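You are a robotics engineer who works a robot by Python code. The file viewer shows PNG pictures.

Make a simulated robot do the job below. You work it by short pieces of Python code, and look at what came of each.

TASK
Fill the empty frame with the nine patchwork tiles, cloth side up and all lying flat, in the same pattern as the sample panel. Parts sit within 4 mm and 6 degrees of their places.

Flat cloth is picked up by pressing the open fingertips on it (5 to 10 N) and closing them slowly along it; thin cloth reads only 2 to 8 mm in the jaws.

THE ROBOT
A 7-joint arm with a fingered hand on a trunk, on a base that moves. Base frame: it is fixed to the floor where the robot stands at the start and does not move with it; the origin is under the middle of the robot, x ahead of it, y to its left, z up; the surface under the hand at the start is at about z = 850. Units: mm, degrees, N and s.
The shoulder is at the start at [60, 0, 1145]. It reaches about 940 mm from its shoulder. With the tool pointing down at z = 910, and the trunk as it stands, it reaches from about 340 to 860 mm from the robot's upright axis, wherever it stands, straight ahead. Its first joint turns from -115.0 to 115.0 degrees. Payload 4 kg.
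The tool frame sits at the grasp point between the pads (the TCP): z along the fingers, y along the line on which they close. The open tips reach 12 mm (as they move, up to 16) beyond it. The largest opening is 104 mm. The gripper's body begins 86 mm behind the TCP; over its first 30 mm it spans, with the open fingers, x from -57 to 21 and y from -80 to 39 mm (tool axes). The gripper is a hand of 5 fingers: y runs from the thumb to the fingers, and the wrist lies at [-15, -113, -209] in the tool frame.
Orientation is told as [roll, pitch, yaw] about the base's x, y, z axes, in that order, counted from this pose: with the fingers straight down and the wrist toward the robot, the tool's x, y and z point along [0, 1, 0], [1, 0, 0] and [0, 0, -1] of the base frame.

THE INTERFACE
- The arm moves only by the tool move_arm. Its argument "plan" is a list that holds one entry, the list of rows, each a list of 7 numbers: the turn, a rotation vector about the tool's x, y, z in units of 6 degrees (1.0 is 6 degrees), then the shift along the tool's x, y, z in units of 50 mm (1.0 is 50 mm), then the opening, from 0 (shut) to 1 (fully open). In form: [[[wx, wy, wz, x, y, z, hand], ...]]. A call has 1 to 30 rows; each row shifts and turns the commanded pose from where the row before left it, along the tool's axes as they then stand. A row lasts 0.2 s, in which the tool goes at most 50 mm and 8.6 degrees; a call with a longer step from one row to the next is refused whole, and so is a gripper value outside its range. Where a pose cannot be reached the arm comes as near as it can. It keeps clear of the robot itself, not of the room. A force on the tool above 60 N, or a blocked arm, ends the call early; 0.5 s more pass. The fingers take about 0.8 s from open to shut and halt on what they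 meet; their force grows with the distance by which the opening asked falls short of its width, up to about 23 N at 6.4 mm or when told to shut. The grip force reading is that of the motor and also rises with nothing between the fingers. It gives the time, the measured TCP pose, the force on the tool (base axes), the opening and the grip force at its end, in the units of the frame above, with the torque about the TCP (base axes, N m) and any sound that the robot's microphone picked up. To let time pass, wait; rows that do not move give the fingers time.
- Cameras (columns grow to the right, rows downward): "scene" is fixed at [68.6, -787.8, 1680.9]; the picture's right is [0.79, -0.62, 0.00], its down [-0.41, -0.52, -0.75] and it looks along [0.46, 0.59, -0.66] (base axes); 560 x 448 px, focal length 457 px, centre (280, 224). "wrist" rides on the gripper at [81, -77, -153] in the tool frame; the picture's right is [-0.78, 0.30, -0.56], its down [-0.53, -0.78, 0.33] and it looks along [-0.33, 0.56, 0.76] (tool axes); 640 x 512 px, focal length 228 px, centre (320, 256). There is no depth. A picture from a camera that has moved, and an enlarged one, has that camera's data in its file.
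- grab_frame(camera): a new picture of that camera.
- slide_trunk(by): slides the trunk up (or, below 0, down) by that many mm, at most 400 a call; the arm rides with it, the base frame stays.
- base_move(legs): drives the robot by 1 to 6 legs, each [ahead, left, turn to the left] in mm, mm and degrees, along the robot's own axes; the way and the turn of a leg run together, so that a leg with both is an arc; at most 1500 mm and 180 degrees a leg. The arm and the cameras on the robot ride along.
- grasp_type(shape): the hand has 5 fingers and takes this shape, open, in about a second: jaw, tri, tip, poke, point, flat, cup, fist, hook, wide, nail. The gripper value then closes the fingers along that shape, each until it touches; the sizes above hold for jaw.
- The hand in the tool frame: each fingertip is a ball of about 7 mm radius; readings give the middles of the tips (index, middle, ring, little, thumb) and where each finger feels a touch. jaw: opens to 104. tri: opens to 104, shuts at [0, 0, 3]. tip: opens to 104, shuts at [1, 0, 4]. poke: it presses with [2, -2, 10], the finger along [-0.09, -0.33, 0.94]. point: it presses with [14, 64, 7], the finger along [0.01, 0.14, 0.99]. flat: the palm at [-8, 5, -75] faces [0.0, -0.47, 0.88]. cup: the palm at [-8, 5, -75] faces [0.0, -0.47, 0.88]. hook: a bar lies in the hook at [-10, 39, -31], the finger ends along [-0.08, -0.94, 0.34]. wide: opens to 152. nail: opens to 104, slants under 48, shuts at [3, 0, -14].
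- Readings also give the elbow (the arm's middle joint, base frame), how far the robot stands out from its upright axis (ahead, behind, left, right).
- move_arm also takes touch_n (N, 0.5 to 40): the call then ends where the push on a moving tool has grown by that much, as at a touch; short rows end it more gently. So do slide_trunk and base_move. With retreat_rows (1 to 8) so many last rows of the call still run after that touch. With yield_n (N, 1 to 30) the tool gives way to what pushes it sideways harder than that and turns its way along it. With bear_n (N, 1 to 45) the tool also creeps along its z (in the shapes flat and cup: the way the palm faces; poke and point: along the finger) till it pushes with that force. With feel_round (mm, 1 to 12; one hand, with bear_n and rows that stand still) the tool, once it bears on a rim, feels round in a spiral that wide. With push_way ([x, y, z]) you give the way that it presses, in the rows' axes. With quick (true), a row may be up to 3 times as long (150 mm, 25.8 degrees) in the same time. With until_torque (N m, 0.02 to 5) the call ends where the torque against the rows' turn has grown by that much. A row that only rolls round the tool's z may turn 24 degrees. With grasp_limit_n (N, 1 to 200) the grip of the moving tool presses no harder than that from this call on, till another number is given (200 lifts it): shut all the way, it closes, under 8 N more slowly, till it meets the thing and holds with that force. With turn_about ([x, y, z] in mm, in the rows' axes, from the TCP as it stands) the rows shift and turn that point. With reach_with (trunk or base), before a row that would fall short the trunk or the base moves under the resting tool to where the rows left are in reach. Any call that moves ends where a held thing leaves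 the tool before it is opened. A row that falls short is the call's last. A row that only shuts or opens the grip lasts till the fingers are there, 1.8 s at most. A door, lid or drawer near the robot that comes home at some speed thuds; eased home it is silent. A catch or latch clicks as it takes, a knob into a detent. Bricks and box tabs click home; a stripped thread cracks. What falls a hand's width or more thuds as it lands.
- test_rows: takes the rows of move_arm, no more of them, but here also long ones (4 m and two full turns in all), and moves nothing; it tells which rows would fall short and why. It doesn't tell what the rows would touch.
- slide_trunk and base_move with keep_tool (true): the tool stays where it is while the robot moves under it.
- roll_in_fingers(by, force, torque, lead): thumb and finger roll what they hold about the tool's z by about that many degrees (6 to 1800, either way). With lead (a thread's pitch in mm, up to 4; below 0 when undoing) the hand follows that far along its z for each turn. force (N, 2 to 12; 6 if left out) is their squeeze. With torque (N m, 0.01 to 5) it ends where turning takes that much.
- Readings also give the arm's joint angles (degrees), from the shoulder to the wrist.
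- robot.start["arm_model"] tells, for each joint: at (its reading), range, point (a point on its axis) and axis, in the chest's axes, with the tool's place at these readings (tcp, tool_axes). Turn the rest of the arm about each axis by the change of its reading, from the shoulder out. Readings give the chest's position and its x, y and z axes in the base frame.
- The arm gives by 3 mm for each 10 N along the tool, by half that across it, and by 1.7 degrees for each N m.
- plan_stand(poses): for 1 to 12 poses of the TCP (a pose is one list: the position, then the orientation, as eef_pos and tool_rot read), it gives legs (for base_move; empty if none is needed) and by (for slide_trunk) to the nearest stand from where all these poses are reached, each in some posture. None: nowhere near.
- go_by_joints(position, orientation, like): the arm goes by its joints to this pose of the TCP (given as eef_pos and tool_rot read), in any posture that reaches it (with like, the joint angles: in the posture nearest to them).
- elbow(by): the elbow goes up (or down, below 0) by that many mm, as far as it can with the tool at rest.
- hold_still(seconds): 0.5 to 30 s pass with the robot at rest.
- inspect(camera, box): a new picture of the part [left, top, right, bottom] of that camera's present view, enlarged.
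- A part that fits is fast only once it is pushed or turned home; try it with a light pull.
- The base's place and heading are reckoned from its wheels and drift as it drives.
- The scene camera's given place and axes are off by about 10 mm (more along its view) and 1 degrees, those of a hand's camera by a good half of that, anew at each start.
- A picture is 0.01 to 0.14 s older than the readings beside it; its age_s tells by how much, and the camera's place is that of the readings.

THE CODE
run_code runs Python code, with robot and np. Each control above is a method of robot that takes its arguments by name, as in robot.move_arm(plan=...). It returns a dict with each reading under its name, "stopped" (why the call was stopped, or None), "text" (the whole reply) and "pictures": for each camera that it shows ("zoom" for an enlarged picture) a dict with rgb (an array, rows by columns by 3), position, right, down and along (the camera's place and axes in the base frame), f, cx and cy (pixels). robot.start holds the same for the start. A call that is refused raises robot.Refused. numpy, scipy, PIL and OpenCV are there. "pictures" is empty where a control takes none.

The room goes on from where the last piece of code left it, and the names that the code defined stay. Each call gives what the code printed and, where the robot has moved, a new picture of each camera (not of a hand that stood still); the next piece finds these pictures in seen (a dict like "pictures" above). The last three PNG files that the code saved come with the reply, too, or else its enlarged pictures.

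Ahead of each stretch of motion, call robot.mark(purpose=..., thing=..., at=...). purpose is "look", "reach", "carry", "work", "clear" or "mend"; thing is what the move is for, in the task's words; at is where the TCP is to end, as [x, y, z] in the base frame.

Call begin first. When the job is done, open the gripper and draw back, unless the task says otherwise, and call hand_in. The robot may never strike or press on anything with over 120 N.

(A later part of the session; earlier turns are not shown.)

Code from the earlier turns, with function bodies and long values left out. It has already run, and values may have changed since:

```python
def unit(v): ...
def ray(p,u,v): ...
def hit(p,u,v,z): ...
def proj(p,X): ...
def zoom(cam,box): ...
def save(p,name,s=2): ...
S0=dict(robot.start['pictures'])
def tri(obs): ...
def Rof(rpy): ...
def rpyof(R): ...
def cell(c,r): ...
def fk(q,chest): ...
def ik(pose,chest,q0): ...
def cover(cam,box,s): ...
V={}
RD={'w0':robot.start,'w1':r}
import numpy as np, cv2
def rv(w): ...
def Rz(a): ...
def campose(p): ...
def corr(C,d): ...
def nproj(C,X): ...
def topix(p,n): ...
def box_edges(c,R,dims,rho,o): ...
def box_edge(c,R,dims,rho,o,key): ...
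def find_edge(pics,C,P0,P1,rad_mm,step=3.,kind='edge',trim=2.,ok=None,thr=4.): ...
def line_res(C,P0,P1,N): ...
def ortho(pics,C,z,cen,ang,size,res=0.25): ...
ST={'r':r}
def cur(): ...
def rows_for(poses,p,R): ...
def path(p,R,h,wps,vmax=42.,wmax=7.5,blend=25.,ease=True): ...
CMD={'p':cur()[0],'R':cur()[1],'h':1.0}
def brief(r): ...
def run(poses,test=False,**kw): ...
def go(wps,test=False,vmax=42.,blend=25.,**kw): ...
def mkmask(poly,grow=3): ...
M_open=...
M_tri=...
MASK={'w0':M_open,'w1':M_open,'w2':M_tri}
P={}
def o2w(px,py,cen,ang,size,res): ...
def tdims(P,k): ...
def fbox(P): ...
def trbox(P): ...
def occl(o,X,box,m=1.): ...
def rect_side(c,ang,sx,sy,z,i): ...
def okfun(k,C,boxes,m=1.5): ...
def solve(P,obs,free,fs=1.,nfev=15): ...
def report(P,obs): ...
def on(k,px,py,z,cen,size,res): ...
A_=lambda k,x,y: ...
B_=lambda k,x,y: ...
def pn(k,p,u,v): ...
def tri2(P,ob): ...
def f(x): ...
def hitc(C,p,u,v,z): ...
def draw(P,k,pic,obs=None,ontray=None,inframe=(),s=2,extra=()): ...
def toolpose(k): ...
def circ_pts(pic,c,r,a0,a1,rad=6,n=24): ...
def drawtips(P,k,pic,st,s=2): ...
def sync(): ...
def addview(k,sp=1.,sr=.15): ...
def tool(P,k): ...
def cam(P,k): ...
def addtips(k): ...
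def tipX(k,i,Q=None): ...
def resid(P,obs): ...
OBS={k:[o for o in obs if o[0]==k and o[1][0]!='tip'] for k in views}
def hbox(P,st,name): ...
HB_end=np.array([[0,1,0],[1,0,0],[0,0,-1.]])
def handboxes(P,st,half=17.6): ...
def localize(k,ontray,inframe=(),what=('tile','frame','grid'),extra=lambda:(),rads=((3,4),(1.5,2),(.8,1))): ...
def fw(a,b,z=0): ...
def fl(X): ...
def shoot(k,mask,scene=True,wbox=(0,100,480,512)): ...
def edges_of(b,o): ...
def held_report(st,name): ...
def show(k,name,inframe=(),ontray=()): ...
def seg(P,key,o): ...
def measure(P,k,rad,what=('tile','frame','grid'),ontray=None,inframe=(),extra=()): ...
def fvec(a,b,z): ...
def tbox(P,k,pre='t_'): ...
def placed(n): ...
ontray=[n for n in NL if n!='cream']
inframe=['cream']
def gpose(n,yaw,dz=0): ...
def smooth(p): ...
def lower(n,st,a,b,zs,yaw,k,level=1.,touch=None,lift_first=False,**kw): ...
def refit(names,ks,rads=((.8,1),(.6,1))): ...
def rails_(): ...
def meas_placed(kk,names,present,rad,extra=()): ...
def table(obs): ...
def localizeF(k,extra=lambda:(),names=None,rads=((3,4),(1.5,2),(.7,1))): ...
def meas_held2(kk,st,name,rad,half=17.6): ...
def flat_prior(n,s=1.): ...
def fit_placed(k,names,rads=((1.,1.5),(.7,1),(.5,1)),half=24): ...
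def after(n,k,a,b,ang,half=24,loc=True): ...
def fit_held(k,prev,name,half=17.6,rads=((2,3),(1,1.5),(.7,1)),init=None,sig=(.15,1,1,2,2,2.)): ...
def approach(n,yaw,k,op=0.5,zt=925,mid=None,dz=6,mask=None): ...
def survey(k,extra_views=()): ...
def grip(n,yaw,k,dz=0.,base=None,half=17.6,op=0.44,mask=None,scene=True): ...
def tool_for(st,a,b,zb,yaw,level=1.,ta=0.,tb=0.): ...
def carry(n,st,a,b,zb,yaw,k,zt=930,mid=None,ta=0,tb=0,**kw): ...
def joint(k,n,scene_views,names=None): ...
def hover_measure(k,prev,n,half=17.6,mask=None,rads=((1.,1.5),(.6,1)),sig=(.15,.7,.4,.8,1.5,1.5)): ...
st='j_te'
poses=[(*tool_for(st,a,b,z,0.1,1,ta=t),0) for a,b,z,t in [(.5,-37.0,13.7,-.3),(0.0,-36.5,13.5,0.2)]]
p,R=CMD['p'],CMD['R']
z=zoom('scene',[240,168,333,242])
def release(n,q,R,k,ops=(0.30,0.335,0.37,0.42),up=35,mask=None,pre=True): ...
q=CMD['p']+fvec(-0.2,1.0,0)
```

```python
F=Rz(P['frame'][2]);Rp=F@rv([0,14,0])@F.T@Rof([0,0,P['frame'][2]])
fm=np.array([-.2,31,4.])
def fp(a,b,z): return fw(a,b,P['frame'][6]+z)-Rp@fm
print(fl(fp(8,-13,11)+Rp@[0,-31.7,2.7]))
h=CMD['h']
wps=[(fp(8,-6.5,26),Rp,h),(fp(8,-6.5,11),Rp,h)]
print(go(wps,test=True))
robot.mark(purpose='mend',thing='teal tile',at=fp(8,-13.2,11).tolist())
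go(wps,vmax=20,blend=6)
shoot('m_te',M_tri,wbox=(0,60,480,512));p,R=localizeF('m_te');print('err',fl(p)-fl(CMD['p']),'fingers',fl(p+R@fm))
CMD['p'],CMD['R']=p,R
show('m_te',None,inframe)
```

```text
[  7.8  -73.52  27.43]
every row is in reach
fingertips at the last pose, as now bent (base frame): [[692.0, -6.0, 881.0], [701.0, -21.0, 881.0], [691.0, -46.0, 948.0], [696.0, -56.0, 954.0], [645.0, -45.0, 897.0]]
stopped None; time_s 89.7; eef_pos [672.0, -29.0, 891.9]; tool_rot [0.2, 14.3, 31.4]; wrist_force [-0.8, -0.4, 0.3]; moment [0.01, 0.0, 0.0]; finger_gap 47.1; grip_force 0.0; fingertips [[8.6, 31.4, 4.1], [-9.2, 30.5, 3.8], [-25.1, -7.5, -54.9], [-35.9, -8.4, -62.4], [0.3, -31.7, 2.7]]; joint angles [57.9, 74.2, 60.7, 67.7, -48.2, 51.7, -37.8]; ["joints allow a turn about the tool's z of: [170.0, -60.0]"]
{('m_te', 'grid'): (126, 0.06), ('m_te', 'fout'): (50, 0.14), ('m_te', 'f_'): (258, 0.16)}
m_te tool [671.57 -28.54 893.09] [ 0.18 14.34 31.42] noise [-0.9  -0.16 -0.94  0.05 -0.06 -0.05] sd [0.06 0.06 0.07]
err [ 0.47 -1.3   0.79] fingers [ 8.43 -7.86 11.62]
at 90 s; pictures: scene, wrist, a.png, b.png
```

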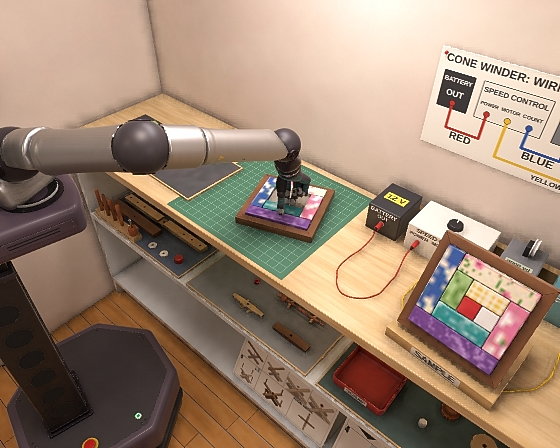

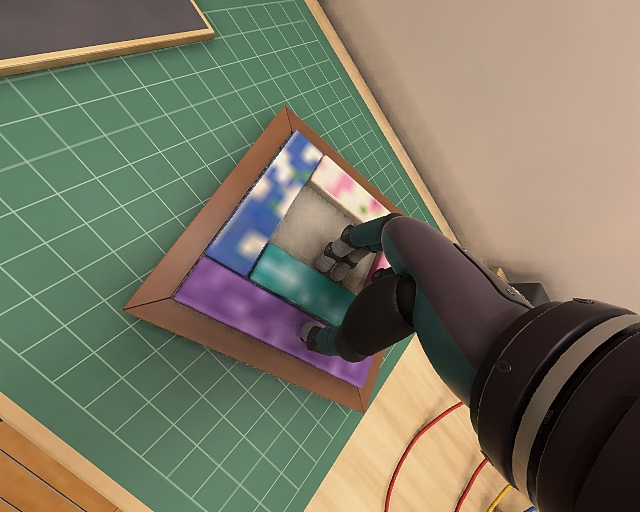

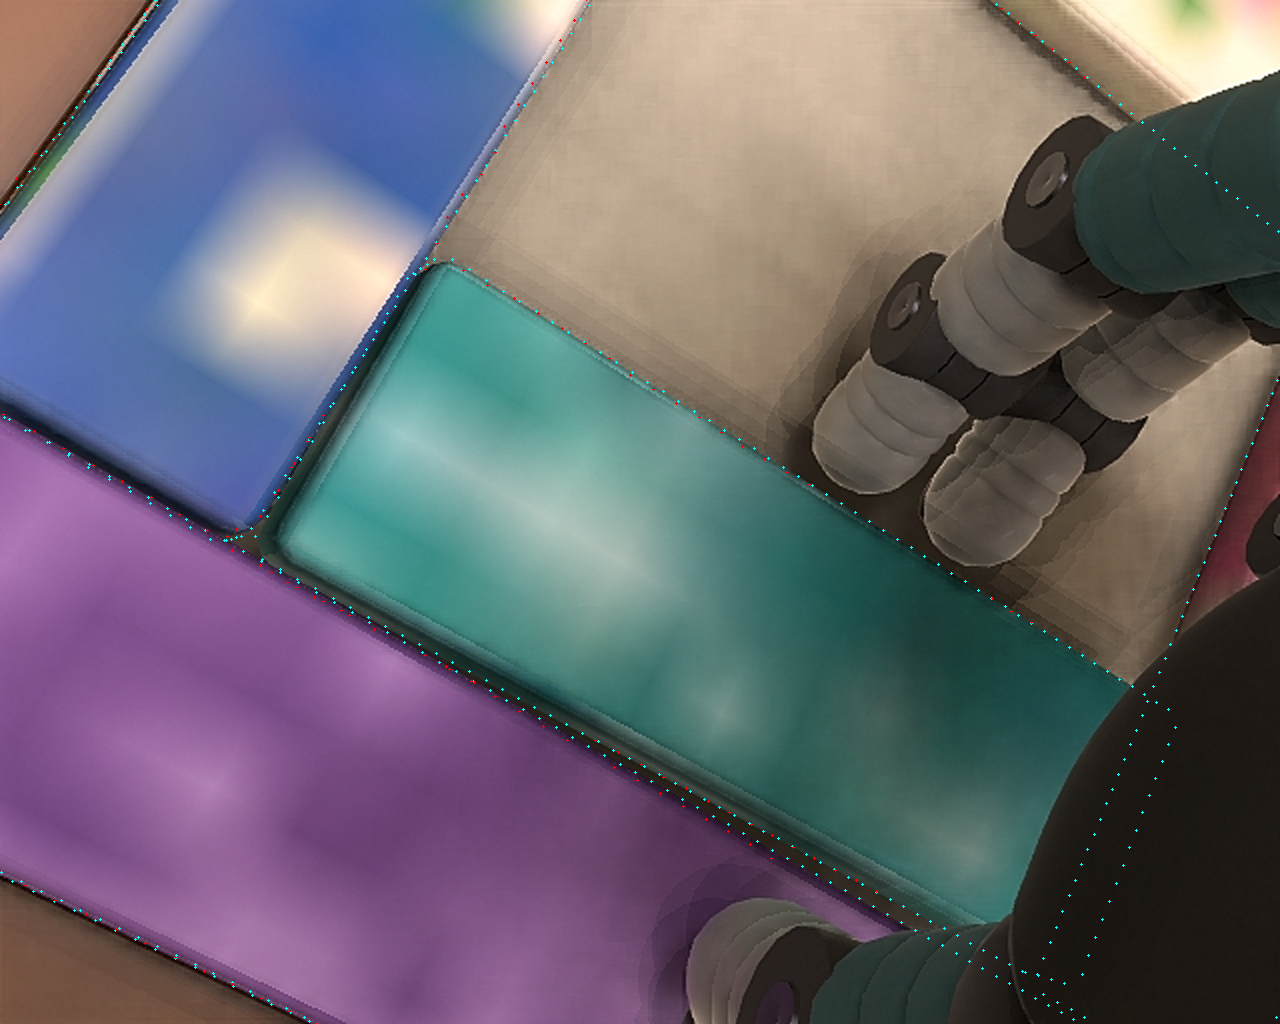

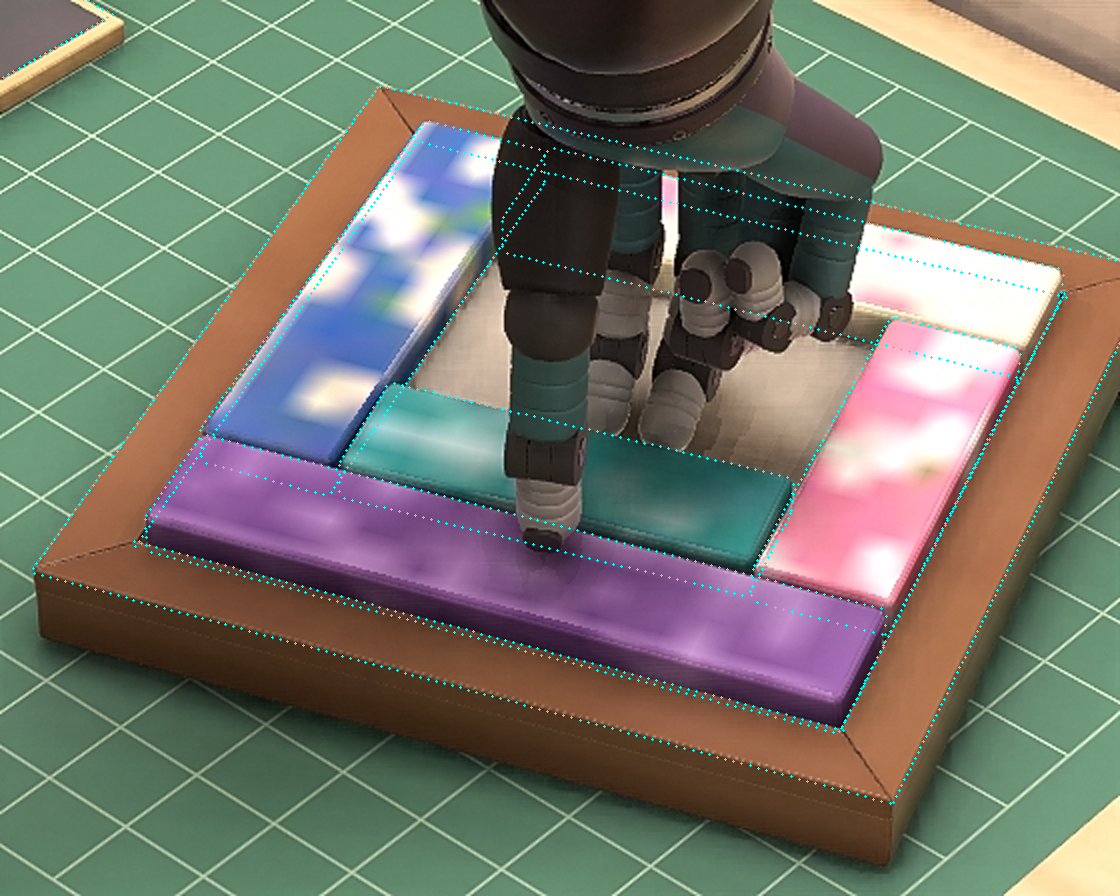

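```python
h=CMD['h'];p=CMD['p'];R=CMD['R']
robot.mark(purpose='work',thing='teal tile',at=(p+fvec(0,-5.9,-.5)).tolist())
run([(p+fvec(0,-d,-.5),R,h) for d in (2,3.5,4.8,5.9,5.9)],touch_n=4)
zz=zoom('wrist',[215,210,375,338]);save(zz,'b.png',2)
```

```text
stopped None; time_s 90.9; eef_pos [666.2, -30.3, 890.8]; tool_rot [0.1, 14.2, 31.5]; wrist_force [0.1, 0.2, 0.2]; moment [0.04, -0.01, 0.0]; finger_gap 47.6; grip_force 0.1; fingertips [[8.6, 31.4, 4.1], [-9.2, 30.5, 3.8], [-25.1, -7.5, -54.9], [-35.9, -8.4, -62.4], [0.3, -31.7, 2.7]]; joint angles [58.7, 74.0, 60.6, 68.7, -48.2, 51.2, -37.9]; ['touch: [[8.5, 24.9, 6.1], [-9.3, 25.7, 6.4], -, -, -]', "joints allow a turn about the tool's z of: [180.0, -60.0]"]
at 91 s; pictures: scene, wrist, b.png
```

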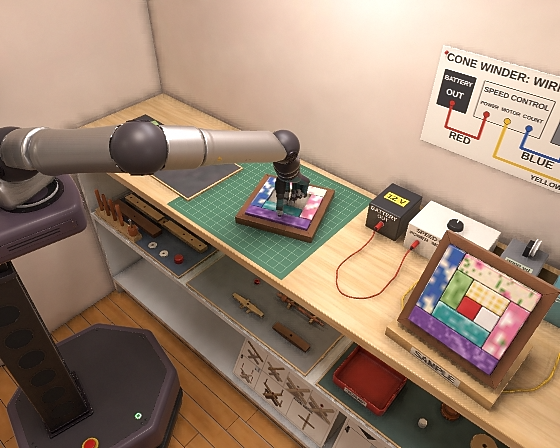

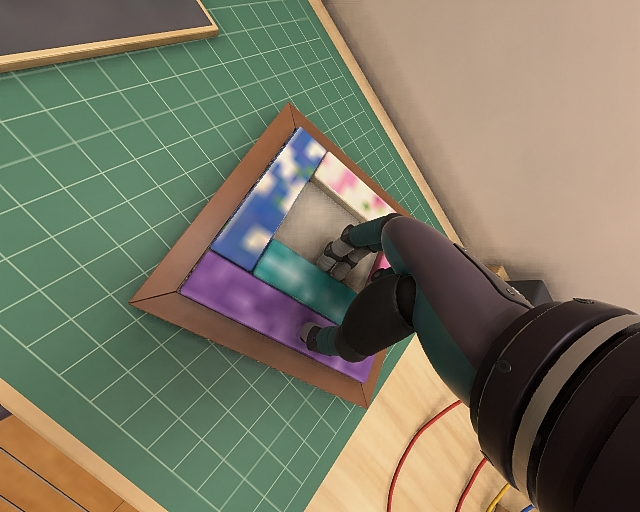

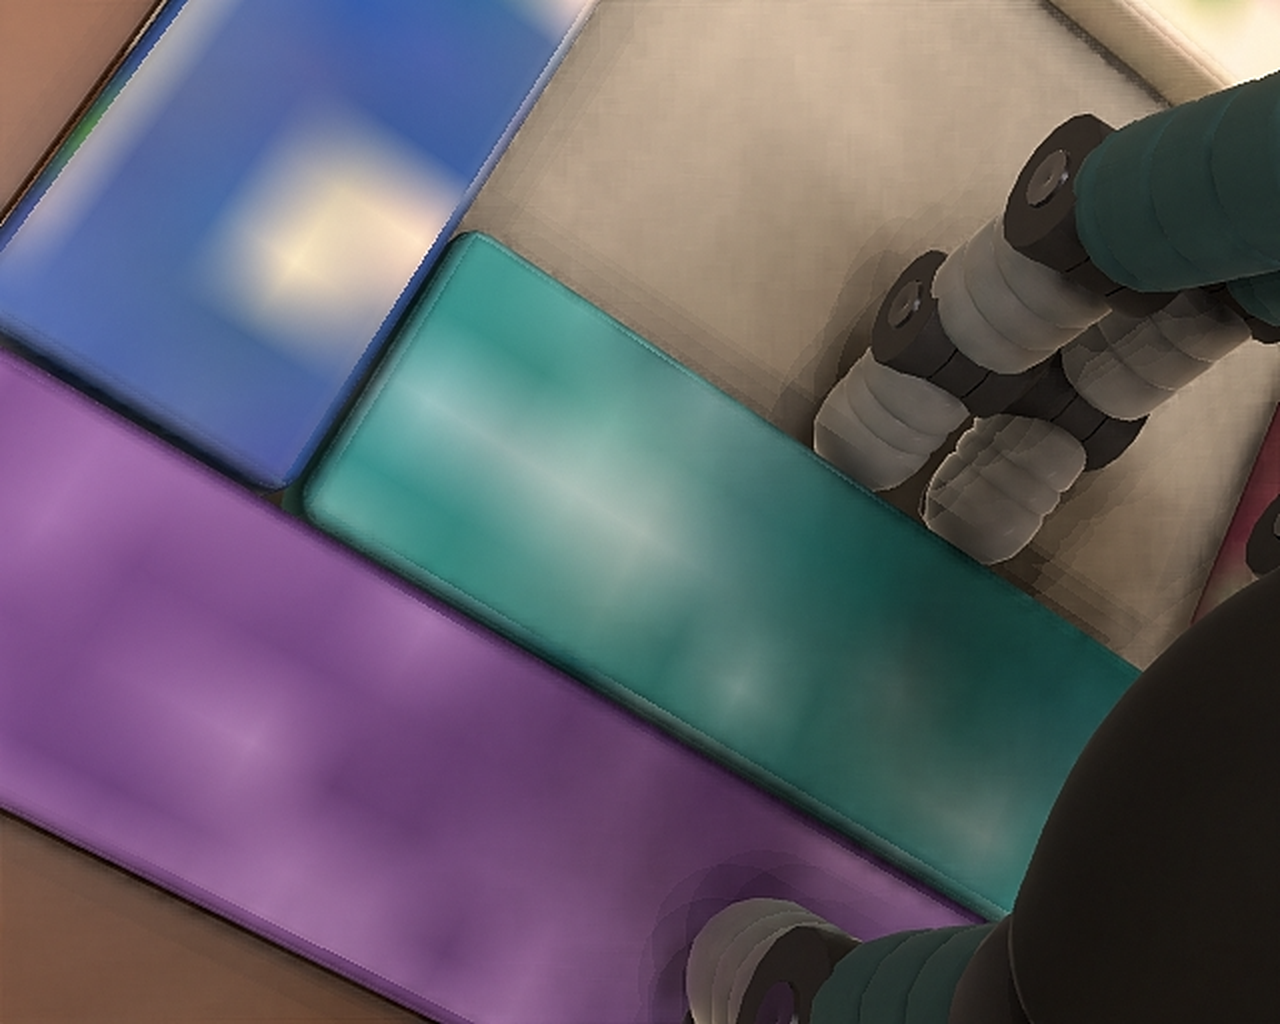

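```python
M_end=np.maximum(M_tri,M_open)
shoot('n_te',M_tri,wbox=(0,60,480,512))
P['f_teal'][:3]=[*fw(0.1,-37.3)[:2],P['frame'][2]+90.1]
p,R=localizeF('n_te',names=['blue','cream','pink']);print('err',fl(p)-fl(CMD['p']),'fingers',fl(p+R@fm))
joint('n_te',None,[],['teal','purple','blue'])
p,R=CMD['p'],CMD['R'];h=CMD['h']
robot.mark(purpose='clear',thing='teal tile',at=(p+fvec(0,3,25)).tolist())
n='green';yaw=-3;op=.83
g,Rg=gpose(n,yaw,6)
wps=[(p+fvec(0,3,3),R,h),(p+fvec(0,4,38),R,h),(np.array([g[0],g[1],925]),Rg,op),(g+[0,0,14],Rg,op),(g,Rg,op)]
ps=path(p,R,h,wps,blend=10);print(len(ps),run(ps,test=True).split('\n')[0])
robot.mark(purpose='reach',thing='green tile',at=gpose(n,yaw)[0].tolist())
ps=[(p+fvec(0,2.5,1),R,h)]+path(p+fvec(0,2.5,1),R,h,wps[1:],blend=18)
run(ps)
k='a_gr';shoot(k,M_end,wbox=(0,60,480,512))
p,R=localize(k,ontray,what=('tile','grid'),rads=((4,5),(2,2),(.8,1)));print('err',p-CMD['p'],rpyof(R)-rpyof(CMD['R']))
CMD['p'],CMD['R']=p,R
save(draw(P,k,V[k][0],OBS[k],ontray),'a.png',1);save(V['s'+k][0],'b.png')
survey('sF4',['n_te'])
```

```text
{('n_te', 'grid'): (128, 0.06), ('n_te', 'fout'): (49, 0.12), ('n_te', 'f_'): (117, 0.18)}
n_te tool [666.72 -30.55 891.88] [ 0.12 14.27 31.41] noise [ 0.36 -0.57  0.46  0.06 -0.01 -0.01] sd [0.07 0.07 0.08]
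err [-0.81  0.71 -0.71] fingers [  7.63 -13.04  10.44]
{('n_te', 'grid'): (128, 0.07), ('n_te', 'fout'): (49, 0.12), ('n_te', 'f_'): (234, 0.13)}
teal centre [  0.03 -37.33] ang -0.04 a[-53.59 53.65] b[-55.04 -19.62] corners [[53.7, -19.7, 1.5], [53.6, -55.0, 1.5], [-53.6, -19.6, 1.5], [-53.6, -55.0, 1.5]]
purple centre [  0.71 -72.79] ang 0.07 a[-88.86 90.28] b[-90.56 -55.01] corners [[90.2, -55.0, 1.3], [90.3, -90.4, 1.3], [-88.9, -55.2, 1.5], [-88.8, -90.6, 1.4]]
blue centre [-71.66  17.27] ang -1.69 a[-91.44 -51.89] b[-54.80 89.34] corners [[-56.1, -54.8, 1.5], [-91.4, -53.8, 1.5], [-51.9, 88.3, 1.5], [-87.2, 89.3, 1.5]]
20 every row is in reach
stopped None; time_s 96.2; eef_pos [578.6, 640.7, 880.2]; tool_rot [0.0, -0.2, -3.0]; wrist_force [-0.4, 0.6, 0.3]; moment [0.0, -0.04, 0.03]; finger_gap 84.9; grip_force 0.1; fingertips [[8.8, 49.3, 3.7], [-7.6, 49.6, 3.9], [-25.1, -7.5, -54.9], [-35.9, -8.4, -62.4], [0.0, -50.9, 3.1]]; joint angles [-40.7, 58.0, 16.4, 78.2, -73.0, 43.4, 105.6]; ["joints allow a turn about the tool's z of: [80.0, -50.0]"]
{('a_gr', 't_'): (83, 0.06)}
a_gr tool [578.16 639.86 879.68] [ 0.05 -0.18 -3.13] noise [ 0.64 -0.46  0.16  0.05 -0.01 -0.01] sd [0.13 0.2  0.37]
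err [0.8  0.6  0.63] [ 0.05 -0.18  0.01]
{('sF4', 'f_'): (292, 0.06), ('n_te', 'f_'): (229, 0.12)}
cream centre [18.94 72.64] ang 0.02 a[-52.64 90.53] b[54.94 90.34] corners [[90.5, 90.3, 1.5], [90.5, 55.0, 1.6], [-52.6, 90.3, 1.5], [-52.6, 54.9, 1.6]]
purple centre [  0.71 -72.79] ang 0.06 a[-88.86 90.28] b[-90.56 -55.03] corners [[90.2, -55.0, 1.3], [90.3, -90.4, 1.3], [-88.9, -55.2, 1.5], [-88.8, -90.6, 1.5]]
pink centre [72.88  0.58] ang -0.23 a[54.99 90.77] b[-53.10 54.26] corners [[90.3, -53.1, 1.5], [55.0, -53.0, 1.5], [90.8, 54.1, 1.5], [55.4, 54.3, 1.5]]
blue centre [-71.62  17.3 ] ang -1.60 a[-91.28 -51.95] b[-54.74 89.35] corners [[-56.0, -54.7, 1.5], [-91.3, -53.8, 1.5], [-52.0, 88.4, 1.5], [-87.3, 89.3, 1.5]]
teal centre [ -0.04 -37.33] ang 0.02 a[-53.65 53.58] b[-55.01 -19.64] corners [[53.6, -19.6, 1.6], [53.6, -55.0, 1.6], [-53.7, -19.7, 1.6], [-53.6, -55.0, 1.6]]
at 96 s; pictures: scene, wrist, a.png, b.png, c.png
```

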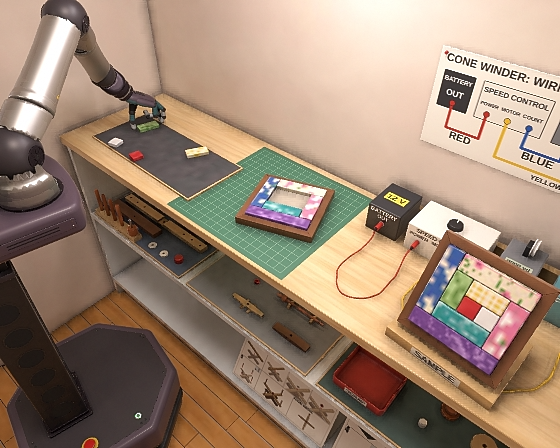

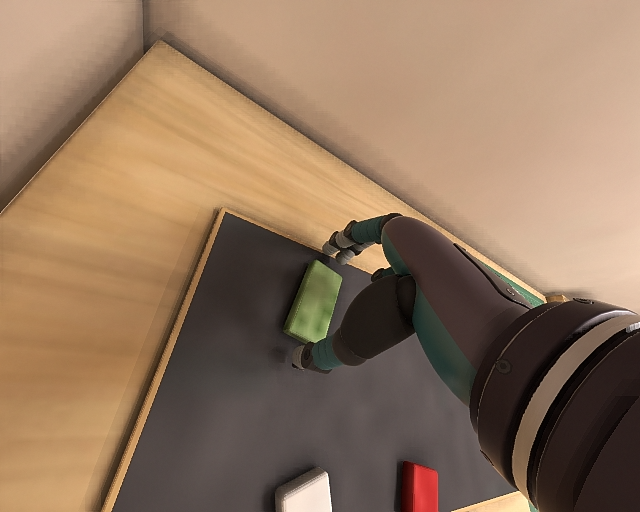

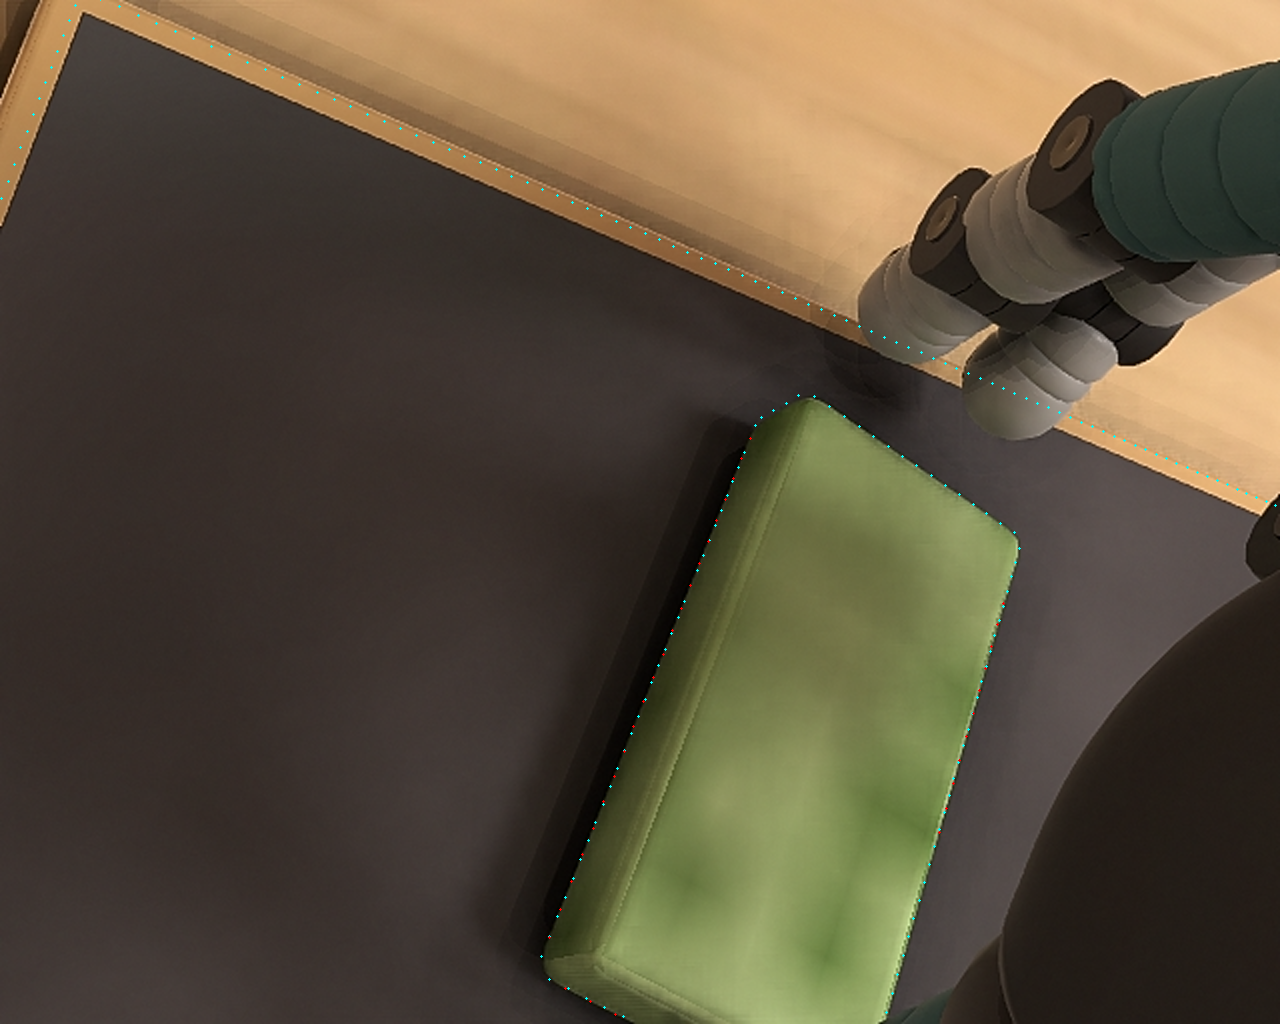

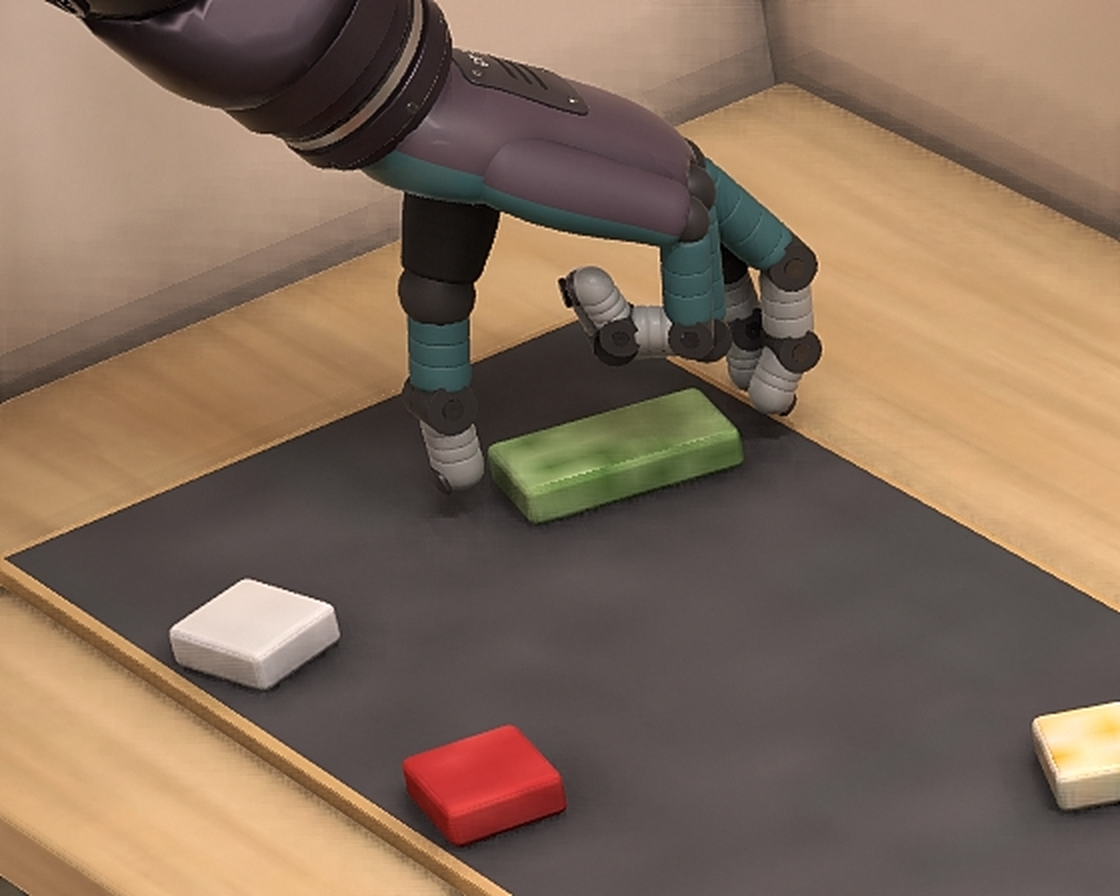

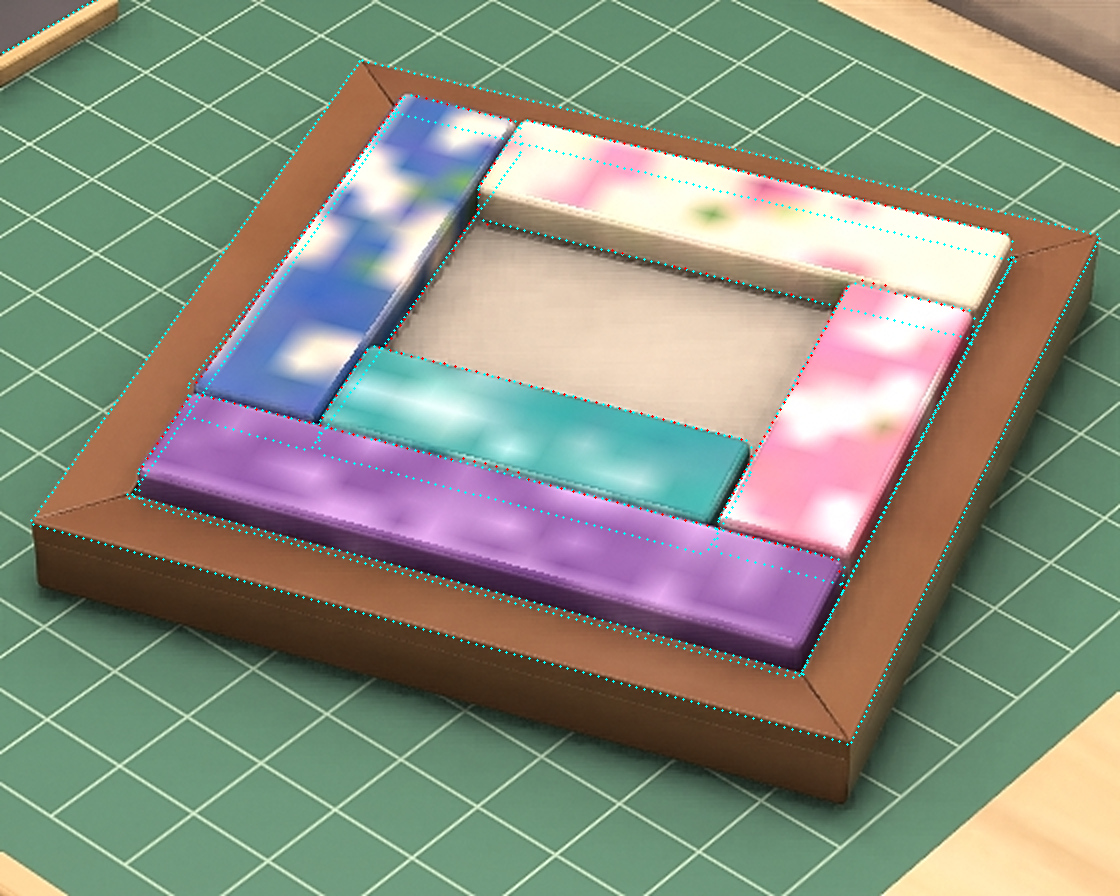

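```python
def top_only(o): return [x for x in o if not(x[1][0]=='f_' and (x[1][2][0]==2 or x[1][2][2]==-1))]
P['f_blue'][:3]=[*fw(-71.9,17.2)[:2],P['frame'][2]-0.6];flat_prior('blue')
for rad in (.8,.5):
    o=top_only(meas_placed('sF4',['blue'],inframe,rad)+meas_placed('r_bl',['blue'],inframe,rad)+meas_placed('r_te',['blue'],inframe,rad));solve(P,o,['f_blue'])
table(o);print(placed('blue'))
M_endg=mkmask([(294,362),(296,338),(312,335),(335,325),(345,295),(368,278),(335,270),(318,258),(330,232),(385,210),(410,210),(640,300),(640,512),(470,512),(468,410),(420,335),(360,365),(325,370)],2)
grip('green',-3,'g_gr',dz=0.4,base=HB_end,half=35.6,op=.78,mask=M_endg)
```

```text
sF4 ('f_', 'blue', (0, 1, 1)) 46 -0.52 0.04
sF4 ('f_', 'blue', (1, 1, 1)) 10 -0.03 0.08
r_bl ('f_', 'blue', (0, -1, 1)) 37 0.04 0.19
r_te ('f_', 'blue', (0, -1, 1)) 30 0.33 0.4
r_te ('f_', 'blue', (0, 1, 1)) 17 0.09 0.41
r_te ('f_', 'blue', (1, 1, 1)) 10 0.02 0.03
centre [-71.86  17.38] ang -0.64 a[-90.32 -53.40] b[-54.39 89.15] corners [[-55.0, -54.4, 1.4], [-90.3, -54.0, 1.4], [-53.4, 88.8, 1.4], [-88.7, 89.2, 1.4]]
stopped None; time_s 98.6; eef_pos [576.7, 638.7, 873.4]; tool_rot [0.1, -0.1, -3.2]; wrist_force [-0.7, -0.2, 0.2]; moment [-0.01, -0.02, -0.01]; finger_gap 67.7; grip_force 8.1; fingertips [[8.9, 39.8, 3.7], [-8.7, 40.2, 3.9], [-24.4, -7.1, -58.9], [-35.7, -8.6, -64.9], [-0.5, -42.4, 3.2]]; joint angles [-40.8, 58.5, 15.9, 78.5, -73.5, 42.7, 106.4]; ['mean force: [-0.11, -0.31, 0.21]', 'touch: [[8.5, 34.8, 4.2], [-7.7, 35.0, 3.9], -, -, [-0.3, -36.2, 3.3]]', "joints allow a turn about the tool's z of: [80.0, -50.0]"]
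{('g_gr', 't_'): (43, 0.05)}
g_gr tool [578.4  637.41 873.13] [ 0.03 -0.22 -3.08] noise [ 0.13 -0.6  -0.17  0.04 -0.01  0.02] sd [0.19 0.36 0.55]
err [ 1.05 -1.85 -0.32] [ 0.03 -0.22  0.06]
{('g_gr', 'h'): (62, 0.03), ('sg_gr', 'h'): (43, 0.22)}
h [ 1.47 -0.41  7.34  0.09 -0.21  0.17] sd [0.11 0.16 0.15 0.46 0.36 0.35]
tile [578.1 638.9 865.8] [-0.18 -0.13 -3.24]
at 99 s; pictures: scene, wrist, a.png, b.png
```

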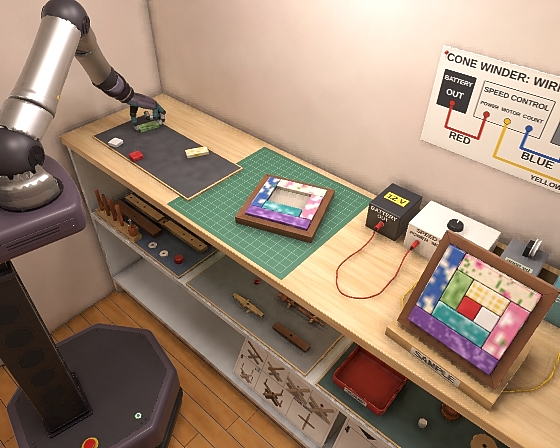

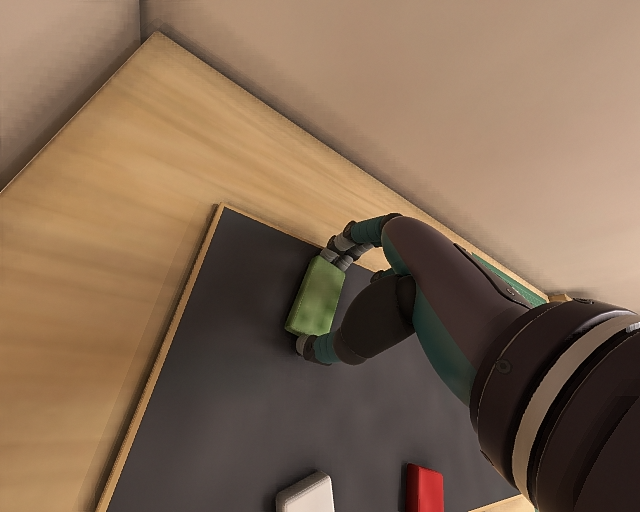

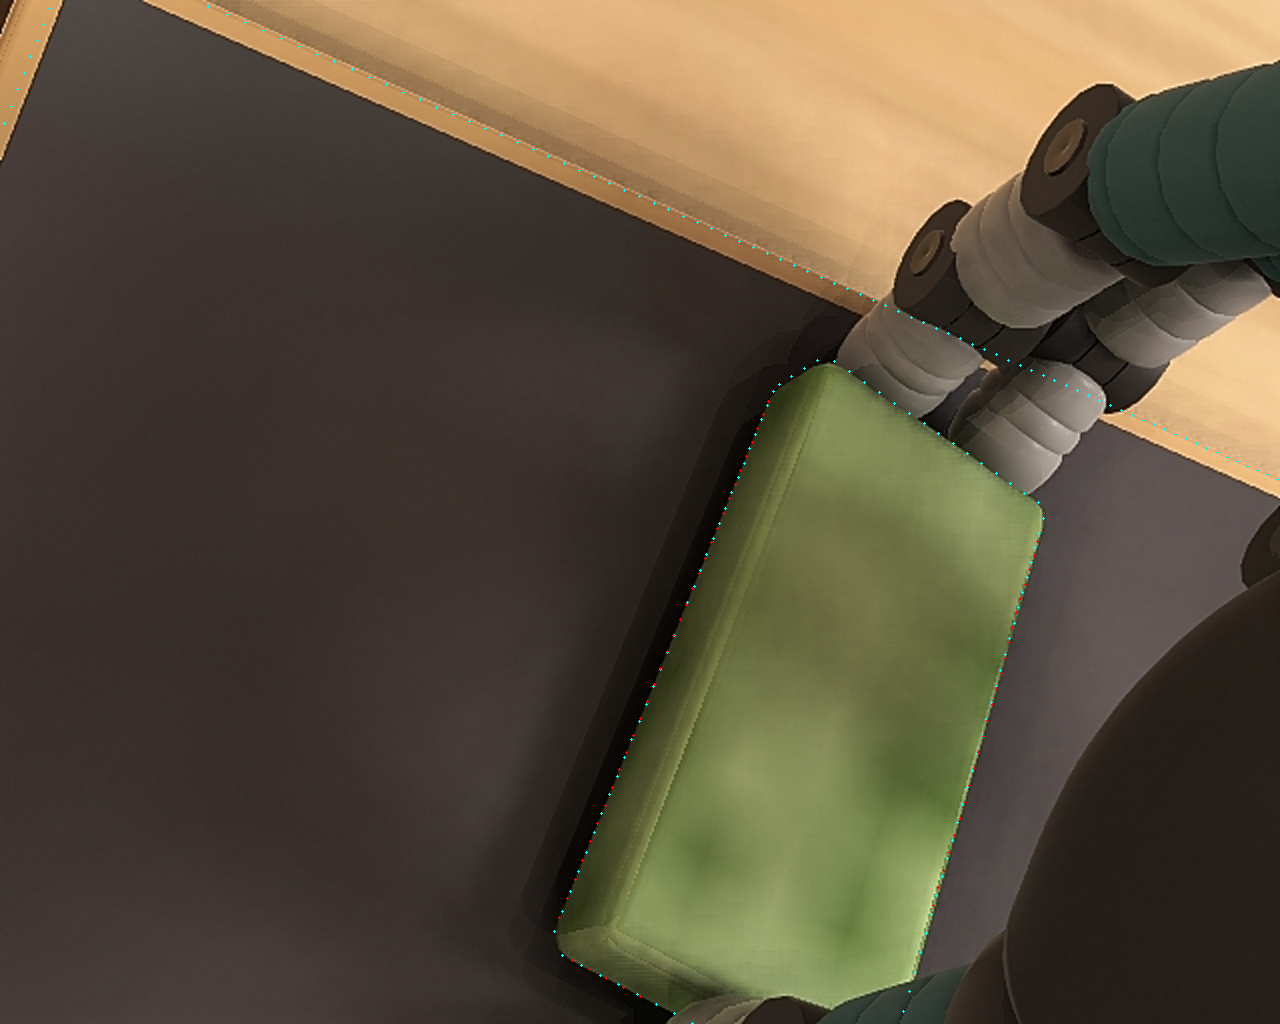

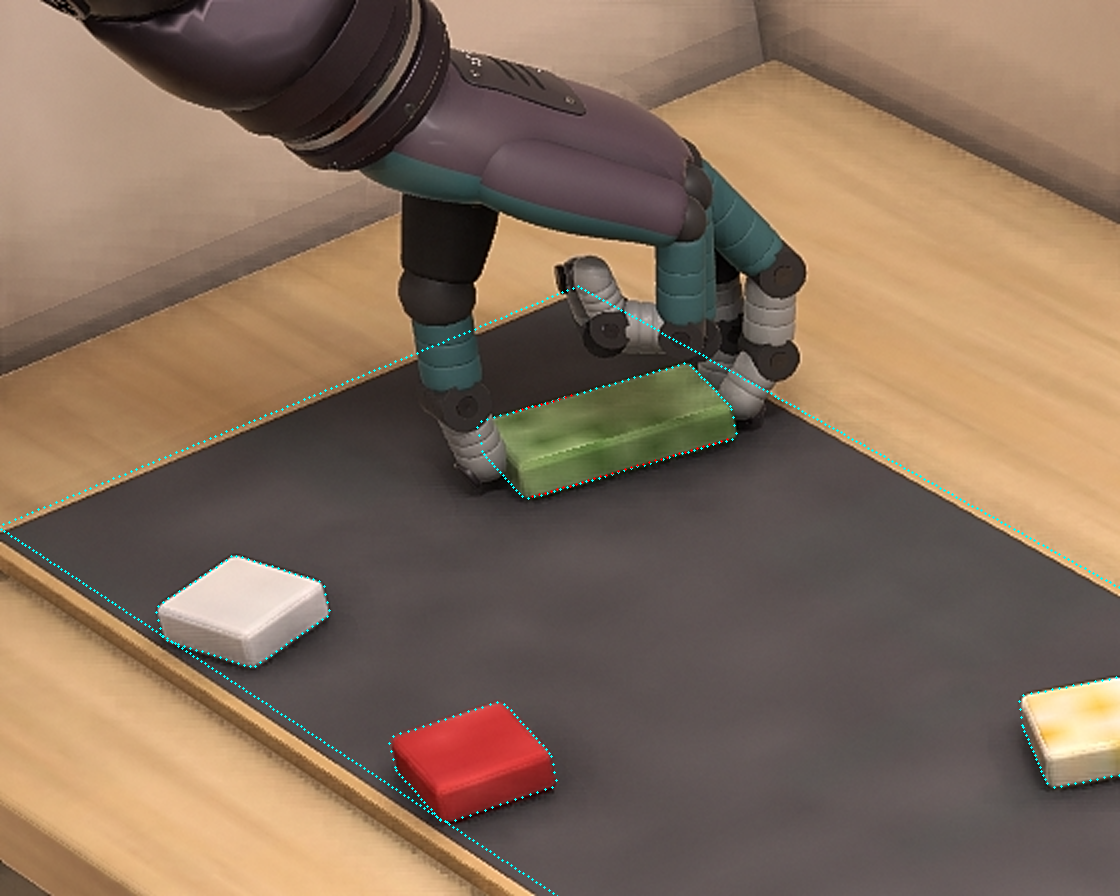

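```python
ZBOX=[235,228,395,356]
def shoot(k,mask,scene=True,wbox=(0,100,480,512)):
    V[k]=[zoom('wrist',ZBOX)]+cover('wrist',list(wbox),3);RD[k]=ST['r'];addview(k);MASK[k]=mask
    if scene:
        u=proj(S0['scene'],toolpose(k)[0]);u=np.round(u).astype(int)
        V['s'+k]=[zoom('scene',[int(u[0])-47,int(u[1])-35,int(u[0])+46,int(u[1])+39])]
ZBOX=[235,232,395,360]
EG=dict(half=35.6,mask=M_endg,rads=((1.2,2),(.7,1)),sig=(.7,.3,.4,.6,1.5,1.))
carry('green','g_gr',-33,17.65,21,0,'h_gr',zt=930,**EG)
```

```text
every row is in reach
stopped None; time_s 103.7; eef_pos [696.5, 32.9, 903.6]; tool_rot [0.0, 0.0, 31.1]; wrist_force [0.2, 0.0, -0.7]; moment [-0.01, 0.01, 0.01]; finger_gap 67.0; grip_force 7.8; fingertips [[8.9, 39.8, 3.7], [-8.7, 40.2, 3.9], [-24.1, -4.1, -65.0], [-37.1, -6.1, -70.3], [0.9, -42.6, 2.3]]; joint angles [29.2, 54.6, 3.6, 77.7, -130.1, -38.1, 83.3]; ['touch: [[9.4, 34.5, 3.5], [-8.5, 34.0, 4.4], -, -, [-0.3, -35.5, 2.7]]', "joints allow a turn about the tool's z of: [80.0, -80.0]"]
{('h_gr', 'grid'): (109, 0.06), ('h_gr', 'fout'): (102, 0.08), ('h_gr', 'fin'): (17, 0.46), ('h_gr', 'f_'): (285, 0.16)}
h_gr tool [695.73  33.21 903.5 ] [-0.    0.04 31.14] noise [-0.29 -0.25  0.87  0.06 -0.03  0.03] sd [0.06 0.07 0.06]
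err(frame axes) [-0.36 -2.2  -0.66] [-0.11  0.08 -0.39]
{('h_gr', 'h'): (63, 0.06)}
h [ 1.73 -0.53  7.62  0.37 -0.22  0.78] sd [0.18 0.17 0.32 0.5  1.08 0.31]
held green centre [-33.61  15.34  25.96] euler [-0.23  0.41 -1.01] 
 bottom corners [[-16.55, -20.65, 20.37], [-51.88, -20.03, 20.23], [-15.29, 50.62, 19.86], [-50.62, 51.24, 19.72]] half 90.6346161658465
at 104 s; pictures: scene, wrist, a.png, b.png
```

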